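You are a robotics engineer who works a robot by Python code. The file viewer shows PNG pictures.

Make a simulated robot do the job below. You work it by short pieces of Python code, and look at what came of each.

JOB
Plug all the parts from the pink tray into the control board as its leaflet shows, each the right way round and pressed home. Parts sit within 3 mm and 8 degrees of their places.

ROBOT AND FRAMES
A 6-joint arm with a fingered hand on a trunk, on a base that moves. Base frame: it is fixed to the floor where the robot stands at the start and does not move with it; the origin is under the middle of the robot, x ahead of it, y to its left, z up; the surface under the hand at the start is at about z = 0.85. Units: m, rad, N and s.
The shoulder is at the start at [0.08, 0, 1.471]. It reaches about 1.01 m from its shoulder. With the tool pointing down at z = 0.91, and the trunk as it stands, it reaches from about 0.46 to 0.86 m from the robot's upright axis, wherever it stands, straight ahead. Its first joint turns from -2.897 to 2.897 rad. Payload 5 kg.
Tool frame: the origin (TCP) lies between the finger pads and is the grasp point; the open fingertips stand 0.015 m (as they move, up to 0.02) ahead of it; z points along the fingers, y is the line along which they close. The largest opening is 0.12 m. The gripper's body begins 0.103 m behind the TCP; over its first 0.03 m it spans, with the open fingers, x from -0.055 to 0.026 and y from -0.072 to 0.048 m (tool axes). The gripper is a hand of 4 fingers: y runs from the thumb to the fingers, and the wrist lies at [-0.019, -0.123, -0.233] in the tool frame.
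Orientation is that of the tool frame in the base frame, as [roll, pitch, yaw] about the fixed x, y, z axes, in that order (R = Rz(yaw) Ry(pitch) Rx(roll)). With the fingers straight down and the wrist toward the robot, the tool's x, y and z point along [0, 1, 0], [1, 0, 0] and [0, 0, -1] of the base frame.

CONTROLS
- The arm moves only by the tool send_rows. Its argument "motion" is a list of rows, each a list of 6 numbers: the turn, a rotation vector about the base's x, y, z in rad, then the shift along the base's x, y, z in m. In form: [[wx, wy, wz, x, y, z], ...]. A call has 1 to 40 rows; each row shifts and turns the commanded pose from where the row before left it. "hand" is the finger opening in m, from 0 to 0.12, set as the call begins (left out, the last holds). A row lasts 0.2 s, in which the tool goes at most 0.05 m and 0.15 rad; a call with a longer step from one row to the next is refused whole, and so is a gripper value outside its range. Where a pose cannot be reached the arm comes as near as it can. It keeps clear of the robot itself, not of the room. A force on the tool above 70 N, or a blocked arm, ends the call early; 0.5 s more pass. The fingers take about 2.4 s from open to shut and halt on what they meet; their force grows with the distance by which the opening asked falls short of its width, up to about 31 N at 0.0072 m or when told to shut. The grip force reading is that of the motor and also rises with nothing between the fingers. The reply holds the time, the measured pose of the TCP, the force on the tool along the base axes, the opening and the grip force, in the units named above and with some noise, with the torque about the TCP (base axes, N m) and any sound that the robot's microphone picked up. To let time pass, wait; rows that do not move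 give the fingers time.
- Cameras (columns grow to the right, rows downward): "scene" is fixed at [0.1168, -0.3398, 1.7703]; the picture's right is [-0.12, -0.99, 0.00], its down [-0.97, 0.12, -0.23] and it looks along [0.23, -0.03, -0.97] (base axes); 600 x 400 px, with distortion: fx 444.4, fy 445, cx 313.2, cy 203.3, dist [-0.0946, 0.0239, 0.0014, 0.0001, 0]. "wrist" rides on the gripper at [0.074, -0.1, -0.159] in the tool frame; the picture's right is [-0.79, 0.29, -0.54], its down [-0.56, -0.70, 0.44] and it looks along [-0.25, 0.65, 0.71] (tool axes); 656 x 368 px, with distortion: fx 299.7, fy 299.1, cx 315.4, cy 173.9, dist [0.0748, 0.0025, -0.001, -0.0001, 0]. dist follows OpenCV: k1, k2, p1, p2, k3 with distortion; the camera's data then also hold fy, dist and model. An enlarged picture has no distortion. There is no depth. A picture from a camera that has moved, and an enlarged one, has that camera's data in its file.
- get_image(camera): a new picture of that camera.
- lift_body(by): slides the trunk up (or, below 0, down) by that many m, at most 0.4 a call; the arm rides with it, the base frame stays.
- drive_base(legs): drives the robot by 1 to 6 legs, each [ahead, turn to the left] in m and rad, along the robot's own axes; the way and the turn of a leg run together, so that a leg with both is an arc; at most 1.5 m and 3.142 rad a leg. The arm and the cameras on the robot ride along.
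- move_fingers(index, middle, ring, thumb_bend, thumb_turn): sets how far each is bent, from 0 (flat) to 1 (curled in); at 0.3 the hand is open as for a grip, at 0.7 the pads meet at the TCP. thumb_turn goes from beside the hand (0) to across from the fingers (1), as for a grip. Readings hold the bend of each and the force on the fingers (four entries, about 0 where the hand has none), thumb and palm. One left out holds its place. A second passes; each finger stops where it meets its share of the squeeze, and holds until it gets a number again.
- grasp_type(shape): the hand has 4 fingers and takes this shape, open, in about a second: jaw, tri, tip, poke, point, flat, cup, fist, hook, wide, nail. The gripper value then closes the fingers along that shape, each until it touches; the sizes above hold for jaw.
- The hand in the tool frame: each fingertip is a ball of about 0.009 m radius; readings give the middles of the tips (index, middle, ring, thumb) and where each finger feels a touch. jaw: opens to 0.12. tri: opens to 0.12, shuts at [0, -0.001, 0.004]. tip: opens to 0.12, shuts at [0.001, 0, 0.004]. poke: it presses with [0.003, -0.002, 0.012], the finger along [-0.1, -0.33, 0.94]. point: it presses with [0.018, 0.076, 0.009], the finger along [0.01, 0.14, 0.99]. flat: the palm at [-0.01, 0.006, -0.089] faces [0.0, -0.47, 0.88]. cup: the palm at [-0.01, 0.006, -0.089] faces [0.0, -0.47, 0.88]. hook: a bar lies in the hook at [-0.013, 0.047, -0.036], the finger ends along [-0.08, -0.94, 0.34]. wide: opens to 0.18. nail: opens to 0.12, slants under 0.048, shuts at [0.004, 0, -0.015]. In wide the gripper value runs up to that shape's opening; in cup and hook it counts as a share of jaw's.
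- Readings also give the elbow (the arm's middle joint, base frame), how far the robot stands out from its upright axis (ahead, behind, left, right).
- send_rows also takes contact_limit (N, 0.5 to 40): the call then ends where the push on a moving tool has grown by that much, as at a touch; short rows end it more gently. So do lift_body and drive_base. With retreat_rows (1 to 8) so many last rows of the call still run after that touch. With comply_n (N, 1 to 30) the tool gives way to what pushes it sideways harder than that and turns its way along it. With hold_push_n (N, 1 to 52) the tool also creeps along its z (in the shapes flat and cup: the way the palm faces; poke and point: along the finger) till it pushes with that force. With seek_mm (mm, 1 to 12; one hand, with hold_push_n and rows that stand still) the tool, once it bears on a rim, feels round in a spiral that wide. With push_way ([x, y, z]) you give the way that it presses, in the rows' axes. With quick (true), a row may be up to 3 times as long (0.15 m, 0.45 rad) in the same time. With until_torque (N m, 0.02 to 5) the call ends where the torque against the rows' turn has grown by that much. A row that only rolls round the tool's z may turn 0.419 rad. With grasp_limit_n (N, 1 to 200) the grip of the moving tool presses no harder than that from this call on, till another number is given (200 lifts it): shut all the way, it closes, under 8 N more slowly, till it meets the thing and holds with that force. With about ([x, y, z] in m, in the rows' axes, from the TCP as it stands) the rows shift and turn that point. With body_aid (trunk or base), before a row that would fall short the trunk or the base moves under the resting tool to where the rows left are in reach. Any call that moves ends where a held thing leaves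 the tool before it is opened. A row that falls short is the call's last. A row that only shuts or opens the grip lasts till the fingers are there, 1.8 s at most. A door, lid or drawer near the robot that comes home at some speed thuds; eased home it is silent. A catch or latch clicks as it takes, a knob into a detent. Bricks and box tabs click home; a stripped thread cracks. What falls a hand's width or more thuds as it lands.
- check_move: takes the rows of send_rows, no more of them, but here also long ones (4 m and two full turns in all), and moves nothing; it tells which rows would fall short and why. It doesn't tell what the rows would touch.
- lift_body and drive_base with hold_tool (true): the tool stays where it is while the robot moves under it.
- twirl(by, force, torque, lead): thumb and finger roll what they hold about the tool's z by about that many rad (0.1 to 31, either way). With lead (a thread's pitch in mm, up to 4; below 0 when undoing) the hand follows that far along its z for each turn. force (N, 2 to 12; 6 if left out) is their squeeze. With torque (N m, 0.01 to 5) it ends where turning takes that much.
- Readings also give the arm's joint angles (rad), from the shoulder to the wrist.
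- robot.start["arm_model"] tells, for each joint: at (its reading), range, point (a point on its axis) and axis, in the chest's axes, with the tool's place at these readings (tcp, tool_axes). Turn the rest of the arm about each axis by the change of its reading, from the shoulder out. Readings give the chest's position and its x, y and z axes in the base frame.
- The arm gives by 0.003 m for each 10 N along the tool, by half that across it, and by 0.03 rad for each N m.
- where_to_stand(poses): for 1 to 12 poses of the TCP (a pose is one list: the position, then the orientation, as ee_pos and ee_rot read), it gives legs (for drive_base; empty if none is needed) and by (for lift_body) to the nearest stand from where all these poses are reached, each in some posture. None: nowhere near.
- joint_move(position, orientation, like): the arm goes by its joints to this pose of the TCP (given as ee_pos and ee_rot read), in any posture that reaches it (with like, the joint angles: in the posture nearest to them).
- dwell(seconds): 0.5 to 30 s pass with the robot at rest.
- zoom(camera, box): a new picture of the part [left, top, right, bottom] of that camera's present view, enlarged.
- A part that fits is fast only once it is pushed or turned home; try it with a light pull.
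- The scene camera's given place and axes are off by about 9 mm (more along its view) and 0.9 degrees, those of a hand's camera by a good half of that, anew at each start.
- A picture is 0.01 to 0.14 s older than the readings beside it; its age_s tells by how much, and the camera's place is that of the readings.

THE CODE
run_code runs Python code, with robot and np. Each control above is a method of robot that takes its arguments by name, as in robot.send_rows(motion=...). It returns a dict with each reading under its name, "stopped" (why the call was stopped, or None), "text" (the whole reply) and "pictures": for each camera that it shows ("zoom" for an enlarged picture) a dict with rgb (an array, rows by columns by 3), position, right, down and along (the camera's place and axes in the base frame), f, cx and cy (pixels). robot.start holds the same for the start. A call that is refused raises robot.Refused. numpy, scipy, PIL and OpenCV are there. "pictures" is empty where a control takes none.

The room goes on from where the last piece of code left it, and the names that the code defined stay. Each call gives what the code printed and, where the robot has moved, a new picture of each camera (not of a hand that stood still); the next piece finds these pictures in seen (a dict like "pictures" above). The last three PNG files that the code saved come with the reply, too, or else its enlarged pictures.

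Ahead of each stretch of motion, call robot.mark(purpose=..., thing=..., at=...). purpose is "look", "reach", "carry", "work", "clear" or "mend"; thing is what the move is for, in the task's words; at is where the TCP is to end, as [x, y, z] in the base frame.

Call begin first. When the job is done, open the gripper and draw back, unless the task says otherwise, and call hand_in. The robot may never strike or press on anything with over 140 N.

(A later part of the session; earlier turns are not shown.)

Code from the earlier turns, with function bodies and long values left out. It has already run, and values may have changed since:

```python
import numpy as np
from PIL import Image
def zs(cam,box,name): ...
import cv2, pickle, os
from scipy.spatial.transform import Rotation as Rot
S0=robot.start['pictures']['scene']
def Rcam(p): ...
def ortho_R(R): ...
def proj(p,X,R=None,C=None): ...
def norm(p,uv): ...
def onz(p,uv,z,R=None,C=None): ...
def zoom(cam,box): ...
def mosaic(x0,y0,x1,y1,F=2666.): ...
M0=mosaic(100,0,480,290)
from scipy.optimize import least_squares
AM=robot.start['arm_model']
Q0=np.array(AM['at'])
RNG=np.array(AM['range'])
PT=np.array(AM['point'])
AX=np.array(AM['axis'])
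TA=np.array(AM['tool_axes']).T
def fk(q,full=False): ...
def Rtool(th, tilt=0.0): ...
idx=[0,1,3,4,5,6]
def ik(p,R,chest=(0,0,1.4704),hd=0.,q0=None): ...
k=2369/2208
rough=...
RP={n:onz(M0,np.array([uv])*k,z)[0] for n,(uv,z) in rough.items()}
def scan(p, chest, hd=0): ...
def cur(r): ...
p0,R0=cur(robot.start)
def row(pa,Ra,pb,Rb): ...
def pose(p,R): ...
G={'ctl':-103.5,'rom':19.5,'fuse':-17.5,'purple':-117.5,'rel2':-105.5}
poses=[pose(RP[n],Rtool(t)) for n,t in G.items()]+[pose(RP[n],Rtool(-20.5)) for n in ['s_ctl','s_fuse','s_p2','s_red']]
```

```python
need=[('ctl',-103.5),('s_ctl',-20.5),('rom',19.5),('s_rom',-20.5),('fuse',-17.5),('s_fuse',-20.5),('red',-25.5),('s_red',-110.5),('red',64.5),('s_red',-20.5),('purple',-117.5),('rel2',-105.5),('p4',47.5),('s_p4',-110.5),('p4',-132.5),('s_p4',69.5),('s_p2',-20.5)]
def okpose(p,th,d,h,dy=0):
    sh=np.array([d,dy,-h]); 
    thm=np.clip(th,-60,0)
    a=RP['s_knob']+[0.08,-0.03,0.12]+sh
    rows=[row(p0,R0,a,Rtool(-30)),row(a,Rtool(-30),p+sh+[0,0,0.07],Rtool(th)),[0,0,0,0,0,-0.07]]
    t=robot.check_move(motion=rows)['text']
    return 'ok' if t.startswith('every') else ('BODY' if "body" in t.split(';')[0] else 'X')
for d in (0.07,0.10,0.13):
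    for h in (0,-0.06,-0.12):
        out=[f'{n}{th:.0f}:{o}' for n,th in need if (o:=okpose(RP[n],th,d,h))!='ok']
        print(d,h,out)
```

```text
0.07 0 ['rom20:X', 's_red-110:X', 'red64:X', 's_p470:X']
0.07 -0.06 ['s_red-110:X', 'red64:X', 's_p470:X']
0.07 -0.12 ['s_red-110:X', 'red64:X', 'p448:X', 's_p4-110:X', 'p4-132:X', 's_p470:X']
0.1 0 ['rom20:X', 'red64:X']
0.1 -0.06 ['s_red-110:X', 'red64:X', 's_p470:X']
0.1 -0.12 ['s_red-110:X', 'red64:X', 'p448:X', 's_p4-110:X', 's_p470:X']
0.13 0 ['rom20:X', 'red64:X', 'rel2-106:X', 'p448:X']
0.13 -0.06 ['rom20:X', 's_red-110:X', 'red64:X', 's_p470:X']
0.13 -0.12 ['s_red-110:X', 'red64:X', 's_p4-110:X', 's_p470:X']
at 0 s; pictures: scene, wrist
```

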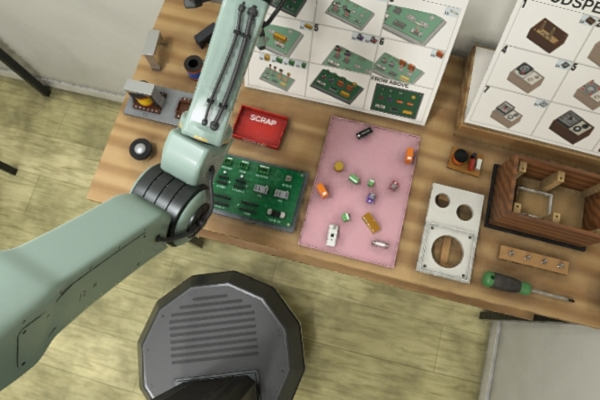

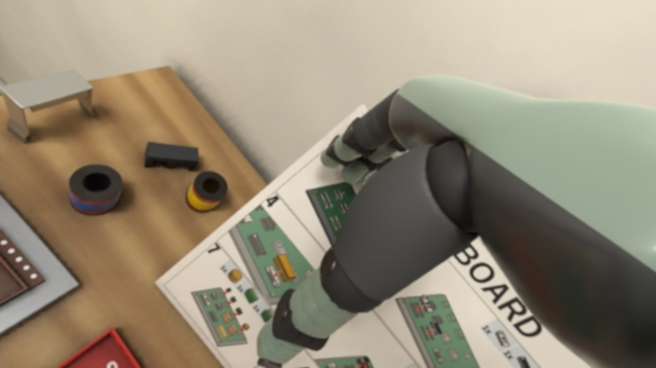

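```python
def ikpath(p,th,chest,hd=0):
    az=np.degrees(np.arctan2(p[1]-chest[1]-0.08*np.sin(hd),p[0]-chest[0]-0.08*np.cos(hd)))
    q=Q0.copy(); q[0]=-(np.radians(az)-hd); q[4]=0; q[6]=0
    for t in np.linspace(az,th,8): q,e,m=ik(p,Rtool(t),chest,hd,q)
    return q,e,m
for d,h in [(0.08,0),(0.08,-0.02),(0.1,0),(0.1,-0.02),(0.1,-0.035)]:
    print(d,h)
    for n,th in [('rom',19.5),('s_red',-110.5),('rel2',-105.5),('p4',47.5),('s_p4',-110.5),('s_ctl',-20.5),('purple',-117.5),('s_purple',69.5)]:
        q,e,m=ikpath(RP[n],th,np.array([-d,0,1.4704+h])); q2,e2,m2=ikpath(RP[n]+[0,0,0.04],th,np.array([-d,0,1.4704+h]))
        print('  ',n,th,q.round(2),round(e,4),round(m,2),round(m2,2),okpose(RP[n],th,d,h))
```

```text
0.08 0
   rom 19.5 [ 0.99  0.95  0.    0.21  0.71 -1.08 -1.65] 0.0079 0.17 0.45 X
   s_red -110.5 [ 0.14  0.12  0.    1.67 -0.66 -1.88  1.61] 0.0 0.13 0.04 X
   rel2 -105.5 [ 0.83  0.71  0.    0.73 -0.6  -1.14  1.19] 0.0 0.69 0.75 ok
   p4 47.5 [ 1.08  0.79  0.    0.56  0.6  -1.59 -1.97] 0.0 0.42 0.28 ok
   s_p4 -110.5 [ 0.33  0.2   0.    1.57 -0.66 -1.75  1.48] 0.0 0.26 0.17 ok
   s_ctl -20.5 [ 0.57 -0.25  0.    2.05  0.14 -1.17 -0.22] 0.0 0.51 0.41 ok
   purple -117.5 [ 0.8   0.35  0.    1.33 -0.61 -1.47  1.25] 0.0 0.54 0.44 ok
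   s_purple 69.5 [ 0.76  0.29  0.    1.44  0.64 -1.94 -1.8 ] 0.0 0.07 -0.02 X
0.08 -0.02
   rom 19.5 [ 0.99  0.98  0.    0.21  0.7  -1.12 -1.63] 0.0015 0.17 0.59 ok
   s_red -110.5 [ 0.14  0.13  0.    1.72 -0.68 -1.92  1.57] 0.0 0.09 -0.0 X
   rel2 -105.5 [ 0.83  0.69  0.    0.82 -0.58 -1.2   1.14] 0.0 0.79 0.7 ok
   p4 47.5 [ 1.08  0.75  0.    0.69  0.61 -1.67 -1.92] 0.0 0.34 0.22 ok
   s_p4 -110.5 [ 0.33  0.21  0.    1.62 -0.66 -1.79  1.44] 0.0 0.22 0.13 ok
   s_ctl -20.5 [ 0.57 -0.24  0.    2.11  0.13 -1.23 -0.21] 0.0 0.46 0.36 ok
   purple -117.5 [ 0.8   0.35  0.    1.39 -0.61 -1.52  1.22] 0.0 0.49 0.4 ok
   s_purple 69.5 [ 0.76  0.3   0.    1.49  0.65 -1.98 -1.76] 0.0 0.02 -0.06 X
0.1 0
   rom 19.5 [ 0.96  0.96  0.    0.21  0.71 -1.04 -1.63] 0.0143 0.17 0.17 X
   s_red -110.5 [ 0.14  0.17  0.    1.61 -0.66 -1.87  1.62] 0.0 0.14 0.05 ok
   rel2 -105.5 [ 0.8   0.78  0.    0.59 -0.62 -1.09  1.25] 0.0 0.55 0.76 ok
   p4 47.5 [ 1.05  0.87  0.    0.4   0.61 -1.51 -2.  ] 0.0 0.36 0.33 ok
   s_p4 -110.5 [ 0.31  0.25  0.    1.5  -0.66 -1.74  1.5 ] 0.0 0.27 0.18 ok
   s_ctl -20.5 [ 0.53 -0.21  0.    2.02  0.11 -1.18 -0.18] 0.0 0.55 0.45 ok
   purple -117.5 [ 0.77  0.39  0.    1.27 -0.62 -1.47  1.29] 0.0 0.54 0.45 ok
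   s_purple 69.5 [ 0.73  0.33  0.    1.38  0.64 -1.91 -1.79] 0.0 0.1 0.01 X
0.1 -0.02
   rom 19.5 [ 0.97  0.98  0.    0.21  0.7  -1.08 -1.61] 0.0079 0.17 0.42 X
   s_red -110.5 [ 0.14  0.18  0.    1.66 -0.67 -1.91  1.58] 0.0 0.09 0.01 X
   rel2 -105.5 [ 0.8   0.75  0.    0.71 -0.6  -1.17  1.2 ] 0.0 0.67 0.72 ok
   p4 47.5 [ 1.05  0.81  0.    0.58  0.61 -1.61 -1.93] 0.0 0.4 0.27 ok
   s_p4 -110.5 [ 0.31  0.25  0.    1.55 -0.66 -1.79  1.46] 0.0 0.22 0.13 ok
   s_ctl -20.5 [ 0.53 -0.2   0.    2.07  0.11 -1.24 -0.18] 0.0 0.5 0.4 ok
   purple -117.5 [ 0.77  0.39  0.    1.33 -0.62 -1.51  1.25] 0.0 0.49 0.4 ok
   s_purple 69.5 [ 0.73  0.33  0.    1.44  0.65 -1.95 -1.75] 0.0 0.05 -0.03 X
0.1 -0.035
   rom 19.5 [ 0.97  1.    0.    0.21  0.7  -1.12 -1.59] 0.0034 0.17 0.53 X
   s_red -110.5 [ 0.14  0.18  0.    1.69 -0.68 -1.95  1.56] 0.0 0.06 -0.03 X
   rel2 -105.5 [ 0.8   0.74  0.    0.78 -0.59 -1.21  1.16] 0.0 0.74 0.68 ok
   p4 47.5 [ 1.05  0.78  0.    0.67  0.61 -1.66 -1.89] 0.0 0.34 0.23 ok
   s_p4 -110.5 [ 0.31  0.26  0.    1.59 -0.67 -1.82  1.43] 0.0 0.19 0.1 ok
   s_ctl -20.5 [ 0.53 -0.19  0.    2.11  0.11 -1.28 -0.17] 0.0 0.46 0.36 ok
   purple -117.5 [ 0.77  0.39  0.    1.37 -0.61 -1.55  1.23] 0.0 0.46 0.37 ok
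   s_purple 69.5 [ 0.73  0.34  0.    1.48  0.66 -1.99 -1.72] 0.0 0.02 -0.06 X
at 0 s; pictures: scene, wrist
```

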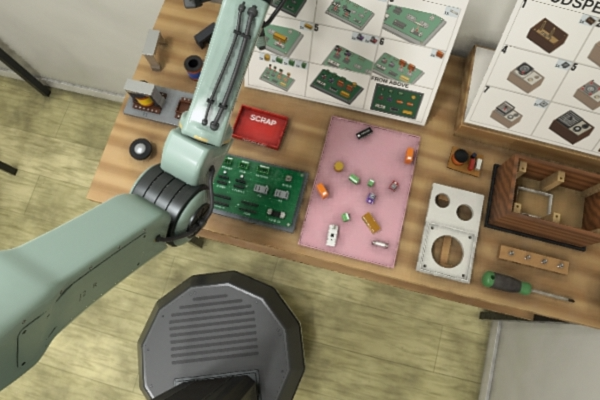

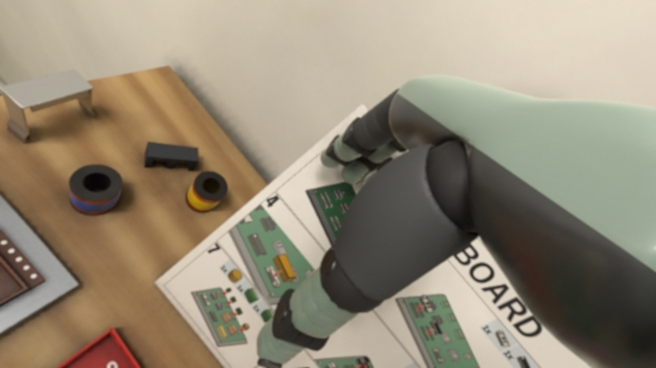

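```python
r=robot.get_image(camera='wrist'); print(r.keys()); print(r['text'])
LOG=[]
def snapw(box=None):
    return zoom('wrist',box)
# keep start wrist detail for calibration
def wmosaic(x0=0,y0=0,x1=656,y1=368,F=1200.):
    base=robot.get_image(camera='wrist')['pictures']['wrist']
    n0=norm(base,[[x0,y0],[x1,y0],[x0,y1],[x1,y1],[(x0+x1)/2,y0],[(x0+x1)/2,y1],[x0,(y0+y1)/2],[x1,(y0+y1)/2]])
    lo=n0.min(0); hi=n0.max(0); W,H=((hi-lo)*F).astype(int)
    acc=np.zeros((H,W,3)); wt=np.zeros((H,W)); bw=int(656*299.7/F); bh=int(368*299.7/F)
    xs=np.linspace(x0,max(x0,x1-bw),max(1,int(np.ceil((x1-x0-bw)/(bw*.85)))+1)); ys=np.linspace(y0,max(y0,y1-bh),max(1,int(np.ceil((y1-y0-bh)/(bh*.8)))+1))
    cx,cy=-lo*F; ps=[]
    for xx in xs:
        for yy in ys:
            p=zoom('wrist',[xx,yy,min(656,int(xx)+bw),min(368,int(yy)+bh)]); s=F/p['f']; ps.append(p)
            M=np.array([[s,0,cx-s*p['cx']],[0,s,cy-s*p['cy']]])
            h,w=p['rgb'].shape[:2]
            m=np.minimum.outer(np.minimum(np.arange(h),np.arange(h)[::-1]),np.minimum(np.arange(w),np.arange(w)[::-1])).astype(np.float32)
            m=np.clip(m-2,0,20)
            mm=cv2.warpAffine(m,M,(W,H)); acc+=cv2.warpAffine(p['rgb'].astype(np.float32),M,(W,H),flags=cv2.INTER_CUBIC)*mm[...,None]; wt+=mm
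    q={k:np.mean([p[k] for p in ps],0) for k in ('position','right','down','along')}
    q['spread']=np.std([p['position'] for p in ps],0)
    q.update(f=F,cx=cx,cy=cy,rgb=np.clip(acc/np.maximum(wt,1e-6)[...,None],0,255).astype(np.uint8))
    return q
WM0=wmosaic(); print(WM0['rgb'].shape,WM0['spread'],WM0['position'])
robot.mark(purpose='reach',thing='controller',at=[0.255,-0.396,0.865])
r=robot.drive_base(legs=[[-0.08,0]]); print(r['text'])
r=robot.grasp_type(shape='tip'); print(r['text'])
```

```text
dict_keys(['stopped', 'text', 'taken', 'pictures'])
taken
(1437, 2432, 3) [0. 0. 0.] [ 0.5453 -0.2295  1.2536]
clock: 1.7
ee_pos: [0.5694, -0.303, 1.0948]
ee_rot: [-3.14, 0.0, 1.571]
contact_force: [0.2, -0.6, -1.3]
moment: [-0.01, 0.04, 0.01]
opening: 0.1196
grip_force: 0.0
shape: jaw
bend: [0.3, 0.3, 0.3, 0.3, 0.97]
finger forces: [0.0, 0.1, 0.1, 0.0, 0.1, 0.1]
fingertips: [[0.007, 0.0686, 0.0039], [-0.014, 0.0689, 0.0046], [-0.0355, 0.0689, -0.0001], [-0.0002, -0.0691, 0.0024]]
joint angles: [0.628, 0.581, 0.0, 1.646, 0.363, -1.672, -0.487]
elbow: [0.2067, -0.1532, 1.1522]
trunk travel left (down, up): [-0.75, 0.09]
robot x, y, heading: [-0.0817, 0.0007, 0.001]
stands out: [0.74, 0.296, 0.338, 0.375]
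chest position: [-0.0784, 0.0006, 1.4705]
chest axes: [[1.0, 0.0, -0.0013], [0.0, 1.0, 0.0001], [0.0013, -0.0001, 1.0]]
clock: 2.6
ee_pos: [0.5667, -0.302, 1.0971]
ee_rot: [-3.142, 0.0, 1.571]
contact_force: [-0.2, -0.1, 0.6]
moment: [0.01, 0.01, -0.01]
opening: 0.116
grip_force: 0.0
shape: tip
bend: [0.32, 0.9, 0.94, 0.3, 0.97]
finger forces: [0.0, 0.0, 0.0, 0.1, 0.0, 0.0]
fingertips: [[0.001, 0.063, 0.0053], [-0.0122, -0.0038, -0.0504], [-0.0325, -0.0077, -0.0632], [0.0, -0.0705, 0.0017]]
joint angles: [0.628, 0.581, 0.0, 1.646, 0.363, -1.672, -0.487]
elbow: [0.2067, -0.1532, 1.1522]
trunk travel left (down, up): [-0.75, 0.09]
robot x, y, heading: [-0.0816, 0.0007, 0.001]
stands out: [0.722, 0.296, 0.338, 0.375]
chest position: [-0.0794, 0.0007, 1.4715]
chest axes: [[1.0, 0.0, 0.0002], [0.0, 1.0, 0.0001], [-0.0002, -0.0001, 1.0]]
at 3 s; pictures: scene, wrist, 275_zoom.png, 276_zoom.png, 277_zoom.png
```

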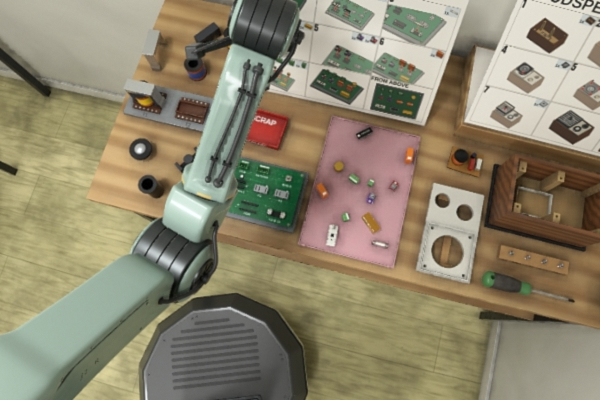

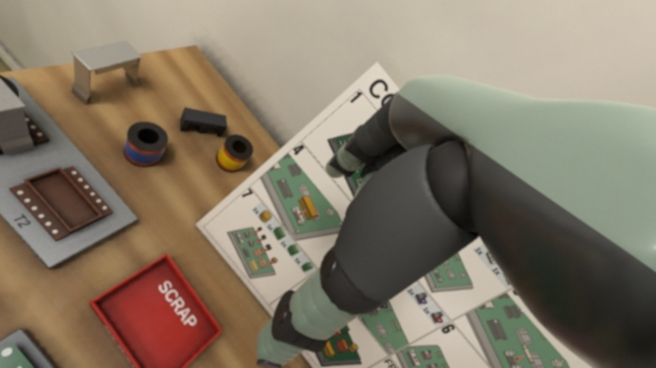

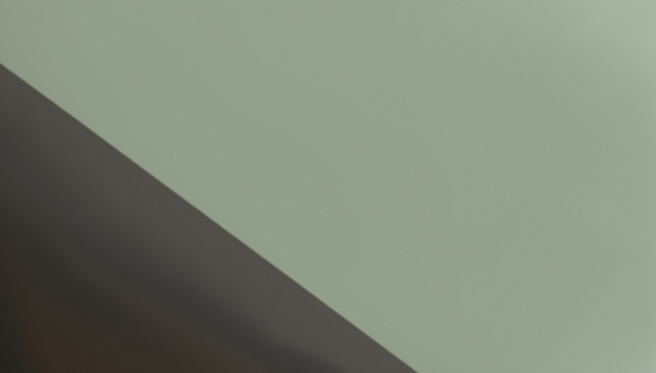

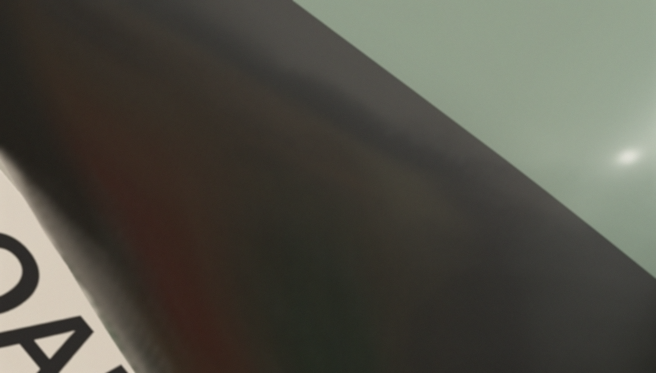

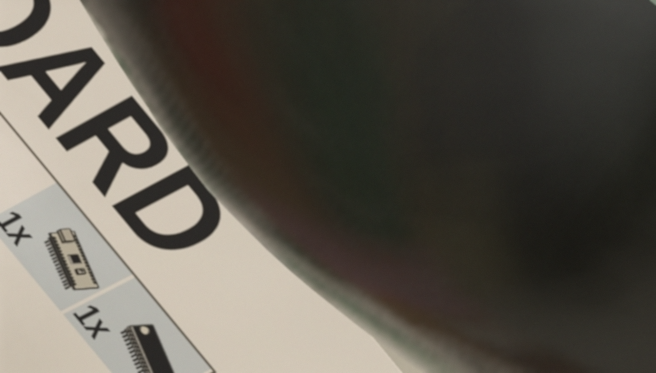

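```python
from scipy.spatial.transform import Slerp
from scipy.interpolate import PchipInterpolator
def blank():
    pass
ST={'p':np.array([0.5675,-0.3025,1.0955]),'R':Rtool(0),'r':r}
def brief(r):
    p,R=cur(r); th=np.degrees(np.arctan2(R[1,1],R[0,1]))
    print('t',r['clock'],'p',p,'th %.2f'%th,'z',R[:,2].round(4),'F',r['contact_force'],'M',r['moment'],'open',r['opening'],'grip',r['grip_force'],'stop',r['stopped'])
def mkrows(pa,Ra,way,v=0.035,w=0.12,nmin=2):
    # way: list of (p,R); corner-rounded path with eased ends
    P=[np.array(pa,float)]+[np.array(x[0],float) for x in way]; Rs=[Ra]+[x[1] for x in way]
    L=[max(np.linalg.norm(P[i+1]-P[i])/v,Rot.from_matrix(Rs[i+1]@Rs[i].T).magnitude()/w,1e-3) for i in range(len(way))]
    s=np.r_[0,np.cumsum(L)]; rv=[np.zeros(3)]
    for i in range(1,len(Rs)): rv.append(rv[-1]+Rot.from_matrix(Rs[i]@Rs[i-1].T).as_rotvec())
    sl=Slerp(s,Rot.from_matrix(np.array(Rs)))
    n=max(nmin,int(np.ceil(s[-1]*1.1+1)))
    while True:
        t=np.arange(n)+0.5; wv=np.minimum(1,np.minimum(t,n-t)/1.8); u=np.r_[0,np.cumsum(wv)]; u=np.clip(u/u[-1]*s[-1],0,s[-1])
        PP=np.stack([np.interp(u,s,np.array(P)[:,j]) for j in range(3)],1); RR=sl(u).as_matrix()
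        rows=[[float(x) for x in row(PP[i],RR[i],PP[i+1],RR[i+1])] for i in range(n)]
        a=np.array(rows)
        if np.linalg.norm(a[:,:3],axis=1).max()<0.148 and np.linalg.norm(a[:,3:],axis=1).max()<0.049: return rows
        n+=1
def go(way,v=0.035,w=0.12,nmin=2,still=0,check=True,**kw):
    rows=mkrows(ST['p'],ST['R'],way,v,w,nmin)+[[0]*6]*still
    if check:
        t=robot.check_move(motion=rows)['text']
        if not t.startswith('every') and 'body_aid' not in kw: print('NOT SENT',t); raise RuntimeError('reach')
    r=robot.send_rows(motion=rows,**kw); ST['r']=r
    if r['stopped']: ST['p'],ST['R']=cur(r)
    else: ST['p'],ST['R']=np.array(way[-1][0],float),way[-1][1]
    LOG.append({k:v for k,v in r.items() if k!='pictures'}); brief(r); return r
def save(img,name,scale=1):
    if scale!=1: img=cv2.resize(img,None,fx=scale,fy=scale,interpolation=cv2.INTER_AREA if scale<1 else cv2.INTER_CUBIC)
    Image.fromarray(img).save(name)
WM={}; SM={}
def keepw(name,box=(0,0,656,368),F=1200.):
    q=wmosaic(*box,F=F); q['r']={k:v for k,v in ST['r'].items() if k!='pictures'}; WM[name]=q; return q
keepw('w1')
r=go([((0.385,-0.335,0.99),Rtool(-38))],hand=0.035)
print(r['text'])
q=keepw('w2'); save(q['rgb'],'a.png',0.6)
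SM['s2']=mosaic(190,100,440,290); save(SM['s2']['rgb'],'b.png')
```

```text
t 4.7 p [ 0.3852 -0.3376  0.9909] th -38.09 z [ 0.0004  0.0047 -1.    ] F [-0.2, 1.5, -0.9] M [-0.01, -0.02, 0.0] open 0.0346 grip 0.0 stop None
clock: 4.7
ee_pos: [0.3852, -0.3376, 0.9909]
ee_rot: [-3.139, -0.004, 0.906]
contact_force: [-0.2, 1.5, -0.9]
moment: [-0.01, -0.02, 0.0]
opening: 0.0346
grip_force: 0.0
shape: tip
bend: [0.58, 0.93, 0.95, 0.58, 1.0]
finger forces: [0.0, 0.0, 0.1, 0.0, 0.0, 0.0]
fingertips: [[0.0004, 0.0245, 0.0049], [-0.0111, -0.0041, -0.0563], [-0.0327, -0.0074, -0.0652], [-0.0002, -0.0268, 0.0027]]
joint angles: [0.787, 0.113, 0.0, 2.035, 0.077, -1.508, -0.101]
elbow: [0.0592, -0.0578, 1.0715]
joints allow a turn about the tool's z of: [1.396, -1.396]
trunk travel left (down, up): [-0.75, 0.09]
robot x, y, heading: [-0.0816, 0.0007, 0.001]
stands out: [0.518, 0.296, 0.338, 0.406]
chest position: [-0.08, -0.0002, 1.4704]
chest axes: [[1.0, 0.0, -0.0002], [0.0, 1.0, 0.0002], [0.0002, -0.0002, 1.0]]
at 5 s; pictures: scene, wrist, a.png, b.png
```

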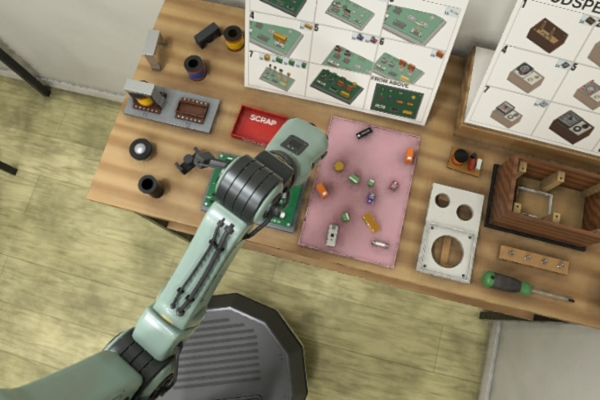

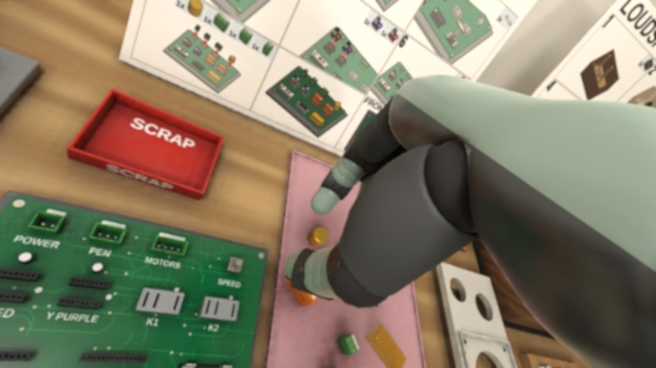

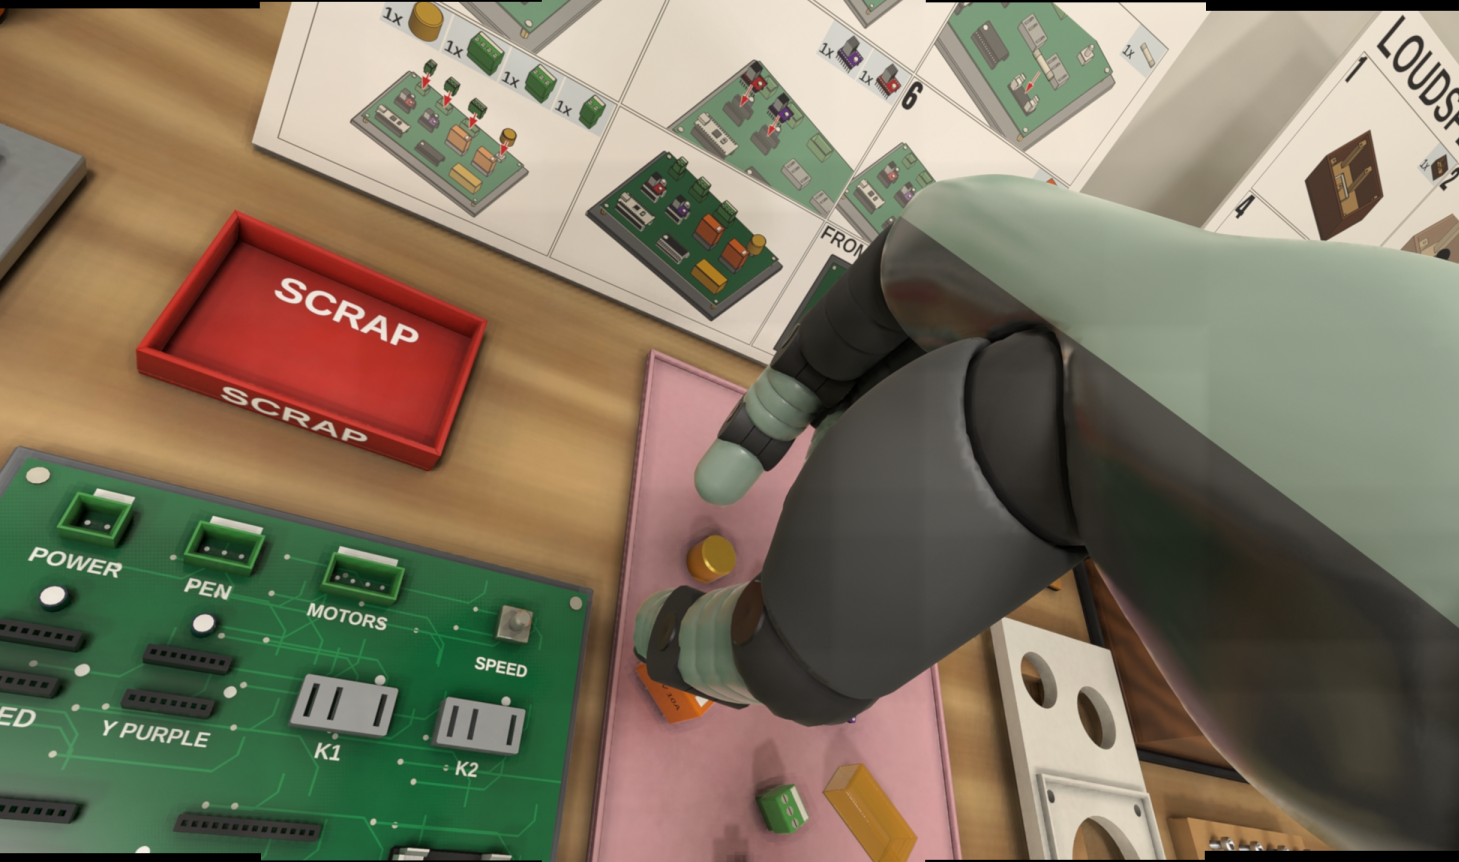

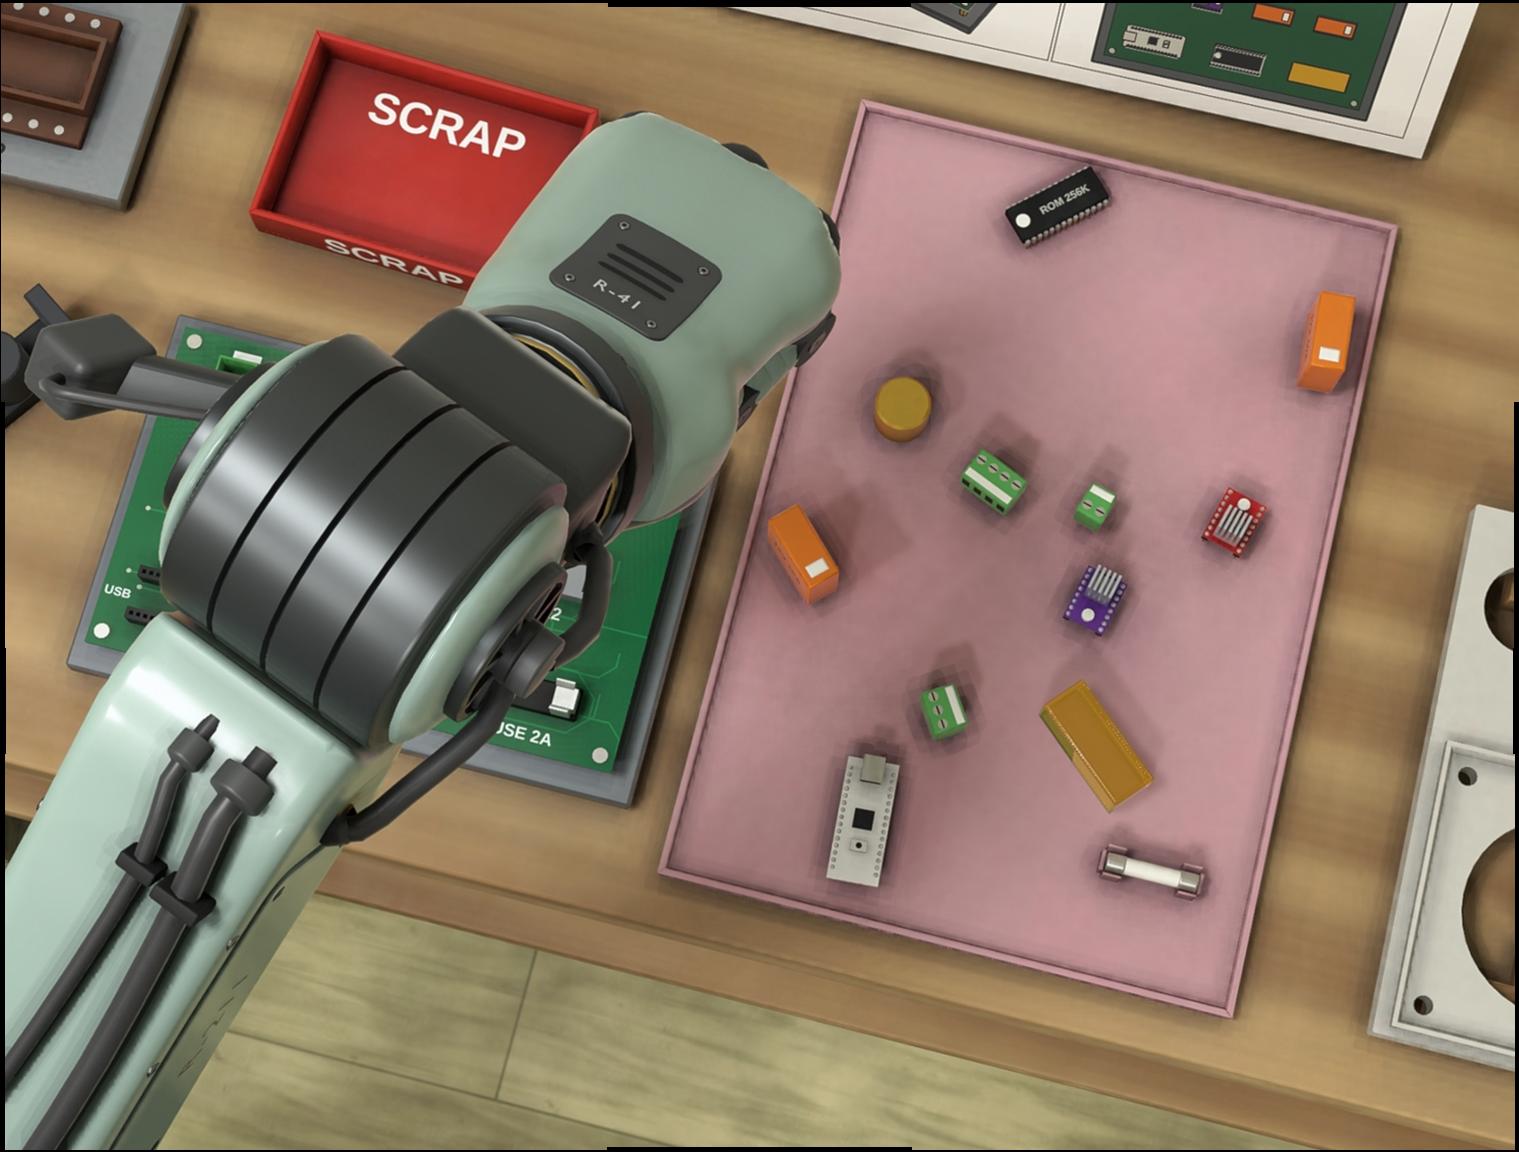

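```python
r=go([((0.315,-0.368,0.965),Rtool(-72))])
q=keepw('w3'); save(q['rgb'],'a.png',0.6)
r=go([((0.255,-0.396,0.935),Rtool(-103.5))])
q=keepw('w4'); save(q['rgb'],'b.png',0.6)
SM['s4']=mosaic(190,100,440,290); save(SM['s4']['rgb'],'c.png')
```

```text
t 6.4 p [ 0.3152 -0.3681  0.9659] th -71.95 z [ 0.0001  0.0028 -1.    ] F [0.1, 0.2, 0.9] M [0.0, 0.01, 0.02] open 0.036 grip 0.1 stop None
t 8.2 p [ 0.2551 -0.3969  0.9346] th -103.35 z [ 0.0006  0.0025 -1.    ] F [-0.2, 0.3, 0.2] M [0.03, -0.01, -0.04] open 0.036 grip 0.0 stop None
at 8 s; pictures: scene, wrist, a.png, b.png, c.png
```

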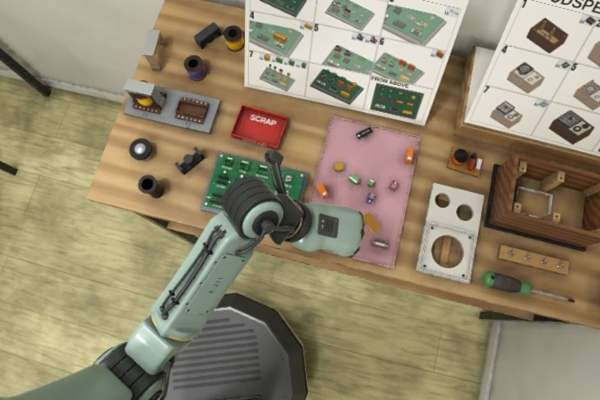

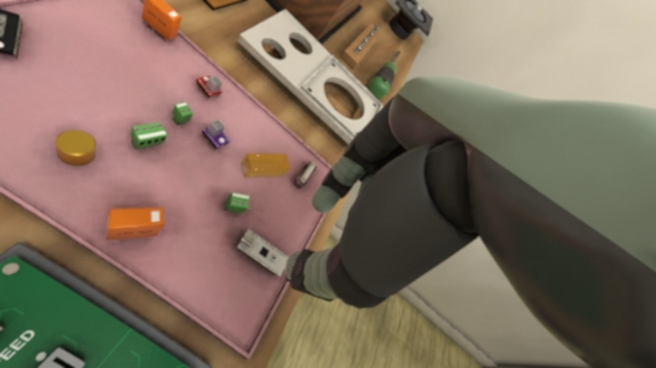

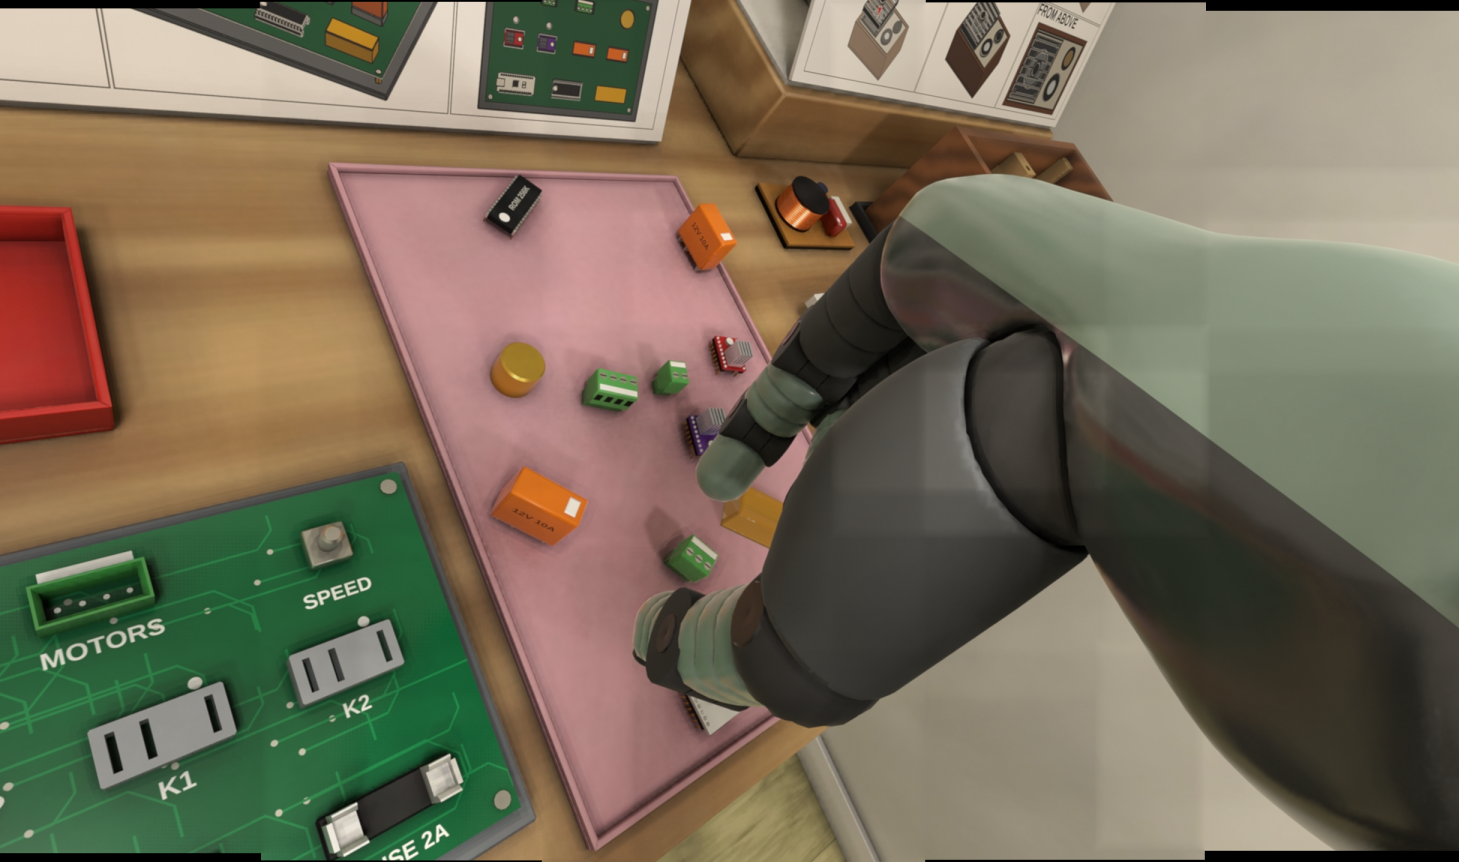

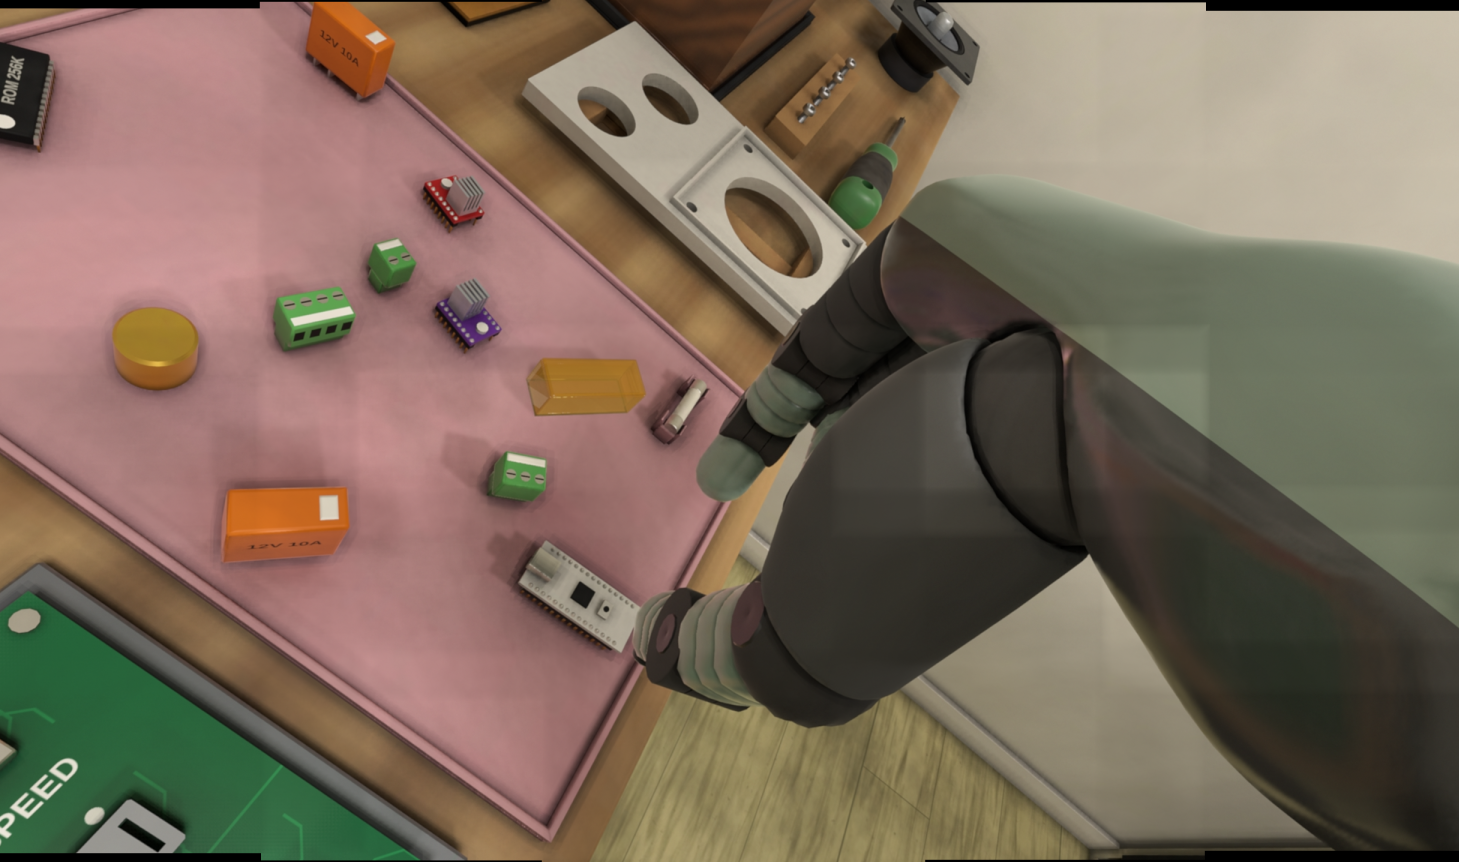

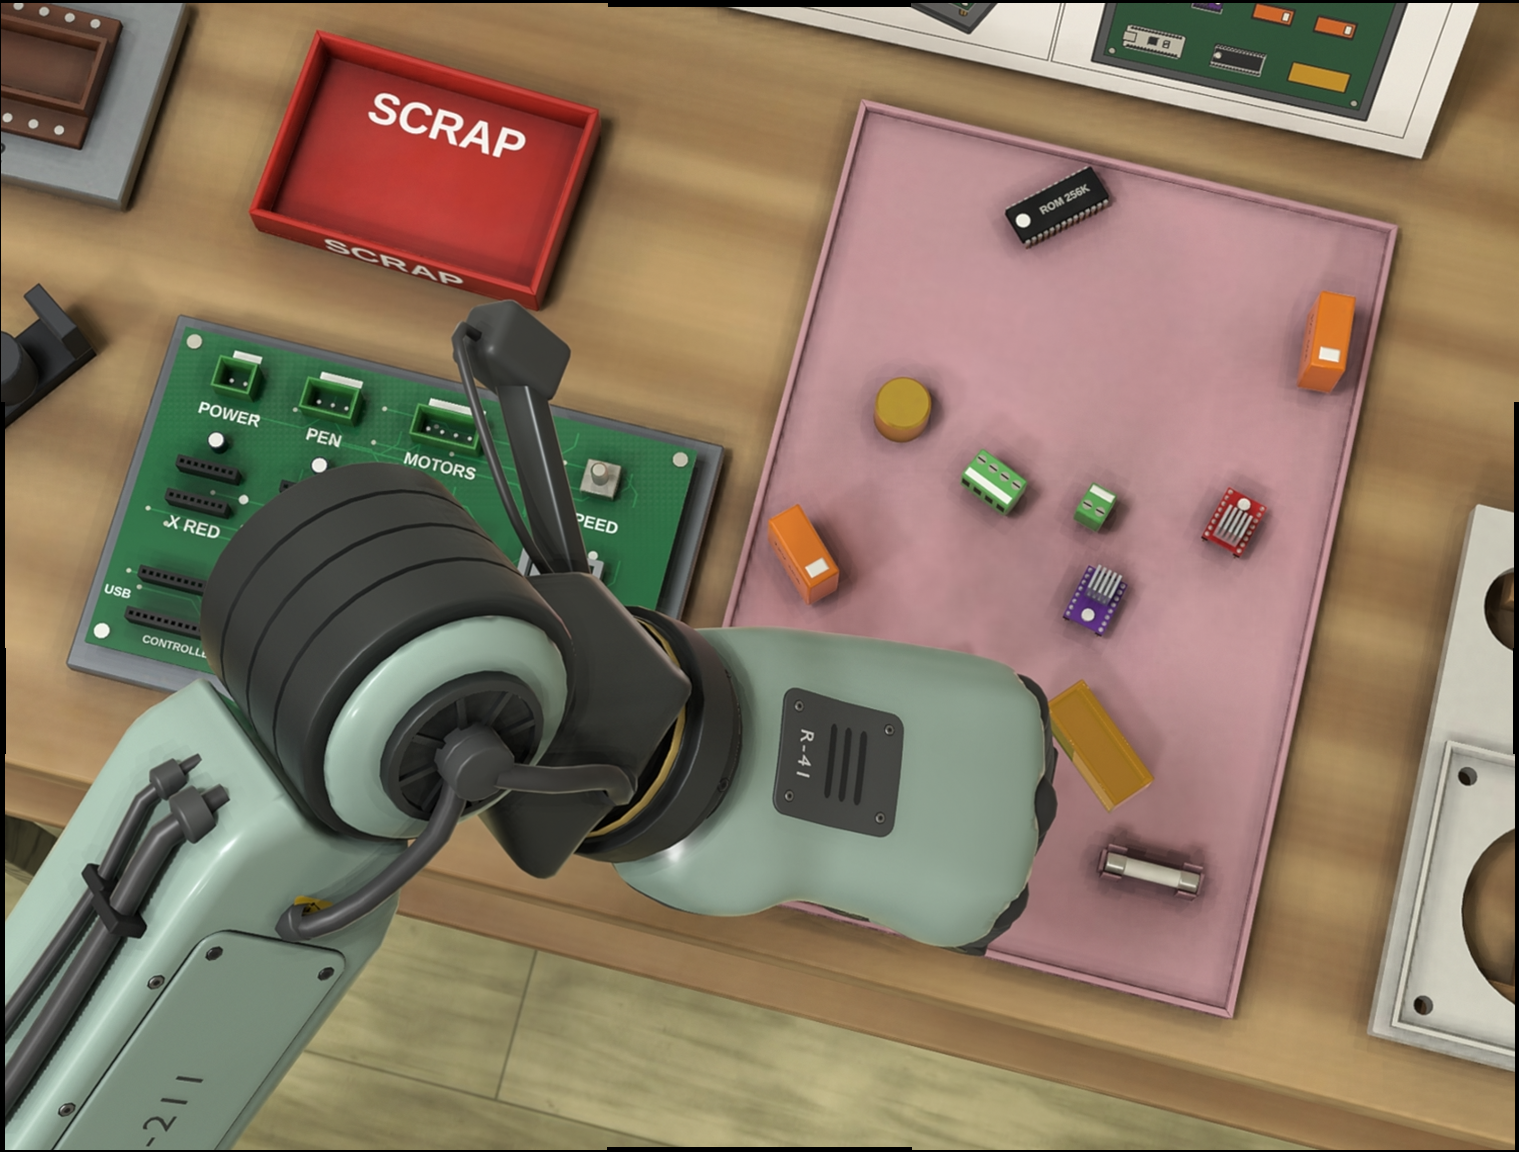

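```python
WM['w0']=WM0; WM0['r']={k:v for k,v in robot.start.items() if k!='pictures'}
for n,q in WM.items():
    p,R=cur(q['r']); print(n,R.T@(q['position']-p),Rot.from_matrix(R.T@ortho_R(Rcam(q))).as_rotvec(),q['rgb'].shape)
def blob(img,uv,rad,dark=False,ch=None):
    u,v=map(int,np.round(uv)); x0=max(0,u-rad); y0=max(0,v-rad)
    w=img[y0:v+rad+1,x0:u+rad+1].astype(float)
    g=w.min(2) if ch is None else ch(w)
    if dark: g=-w.max(2)
    c=np.median(g[v-y0-1:v-y0+2,u-x0-1:u-x0+2]); b=np.percentile(g,30)
    m=(g>(c+b)/2).astype(np.uint8); n,lab=cv2.connectedComponents(m,connectivity=4)
    mm=lab==lab[v-y0,u-x0]; ys,xs=np.nonzero(mm)
    return np.array([xs.mean()+x0,ys.mean()+y0]),mm.sum()
VIEWS={'M0':M0,'s2':SM['s2'],'s4':SM['s4'],**WM}
OBS=[]  # (view, name, uv, sigma)
def add(view,scale,d,rad=0,sig=1.0,dark=False):
    for n,uv in d.items():
        uv=(np.array(uv,float)+0.5)/scale-0.5
        if rad:
            uv2,a=blob(VIEWS[view]['rgb'],uv,rad,dark)
            if np.linalg.norm(uv2-uv)>4: print('far',view,n,uv,uv2,a)
            uv=uv2
        OBS.append((view,n,uv,sig))
add('s4',1,dict(FL=(194,341),FR=(680,459),NL=(101,631),capX=(216,440),capY=(319,465),dotR=(243,499),rom=(1023,220),ppot=(1087,615),rel1=(817,567),rel2=(1329,354)),rad=16,sig=0.5)
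add('s2',1,dict(NR=(600,755)),rad=16,sig=0.5)
add('s2',1,dict(chip=(863,819)),rad=16,sig=0.5,dark=True)
add('s2',1,dict(btn=(858,845),rpot=(1244,504),tFL=(862,100),tFR=(1398,226),tNL=(659,873),sc1=(318,31),sc4=(250,211)),sig=1.5)
add('s4',1,dict(sc2=(599,110)),sig=1.5)
add('M0',2208/2369,dict(dotP=(869,1089),dotROM=(822,1193)),rad=10,sig=0.5)
add('w2',.6,dict(FL=(38,474),FR=(576,603),capX=(54,596),capY=(204,623),dotR=(82,669),dotP=(230,691)),rad=32,sig=0.8)
add('w2',.6,dict(tFL=(651,350),sc1=(237,212),sc2=(487,321),sc4=(137,349)),sig=2.5)
add('w3',.6,dict(FR=(388,486),NR=(502,800),rom=(504,216),rel2=(726,237),rel1=(572,507)),rad=28,sig=0.8)
add('w3',.6,dict(tFL=(329,163),tFR=(678,177),tNL=(594,850)),sig=2.5)
add('w4',.6,dict(FR=(24,620),rel1=(329,507),rel2=(375,37),ppot=(482,327)),rad=36,sig=0.8)
add('w4',.6,dict(chip=(582,595)),rad=30,sig=0.8,dark=True)
add('w4',.6,dict(btn=(606,609),rpot=(446,183),tNL=(550,841)),sig=2)
save(WM['w0']['rgb'],'a.png',0.6); save(WM['w1']['rgb'],'b.png',0.6)
```

```text
w1 [ 0.0727 -0.1011 -0.1575] [-0.6097  0.839   2.4547] (1437, 2432, 3)
w2 [ 0.0735 -0.1028 -0.1588] [-0.6093  0.8409  2.4529] (1437, 2432, 3)
w3 [ 0.0714 -0.1008 -0.1574] [-0.606  0.839  2.453] (1437, 2432, 3)
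w4 [ 0.0738 -0.1004 -0.1578] [-0.61    0.8372  2.4547] (1437, 2432, 3)
w0 [ 0.0745 -0.1021 -0.1588] [-0.6075  0.8397  2.4529] (1437, 2432, 3)
at 8 s; pictures: a.png, b.png
```

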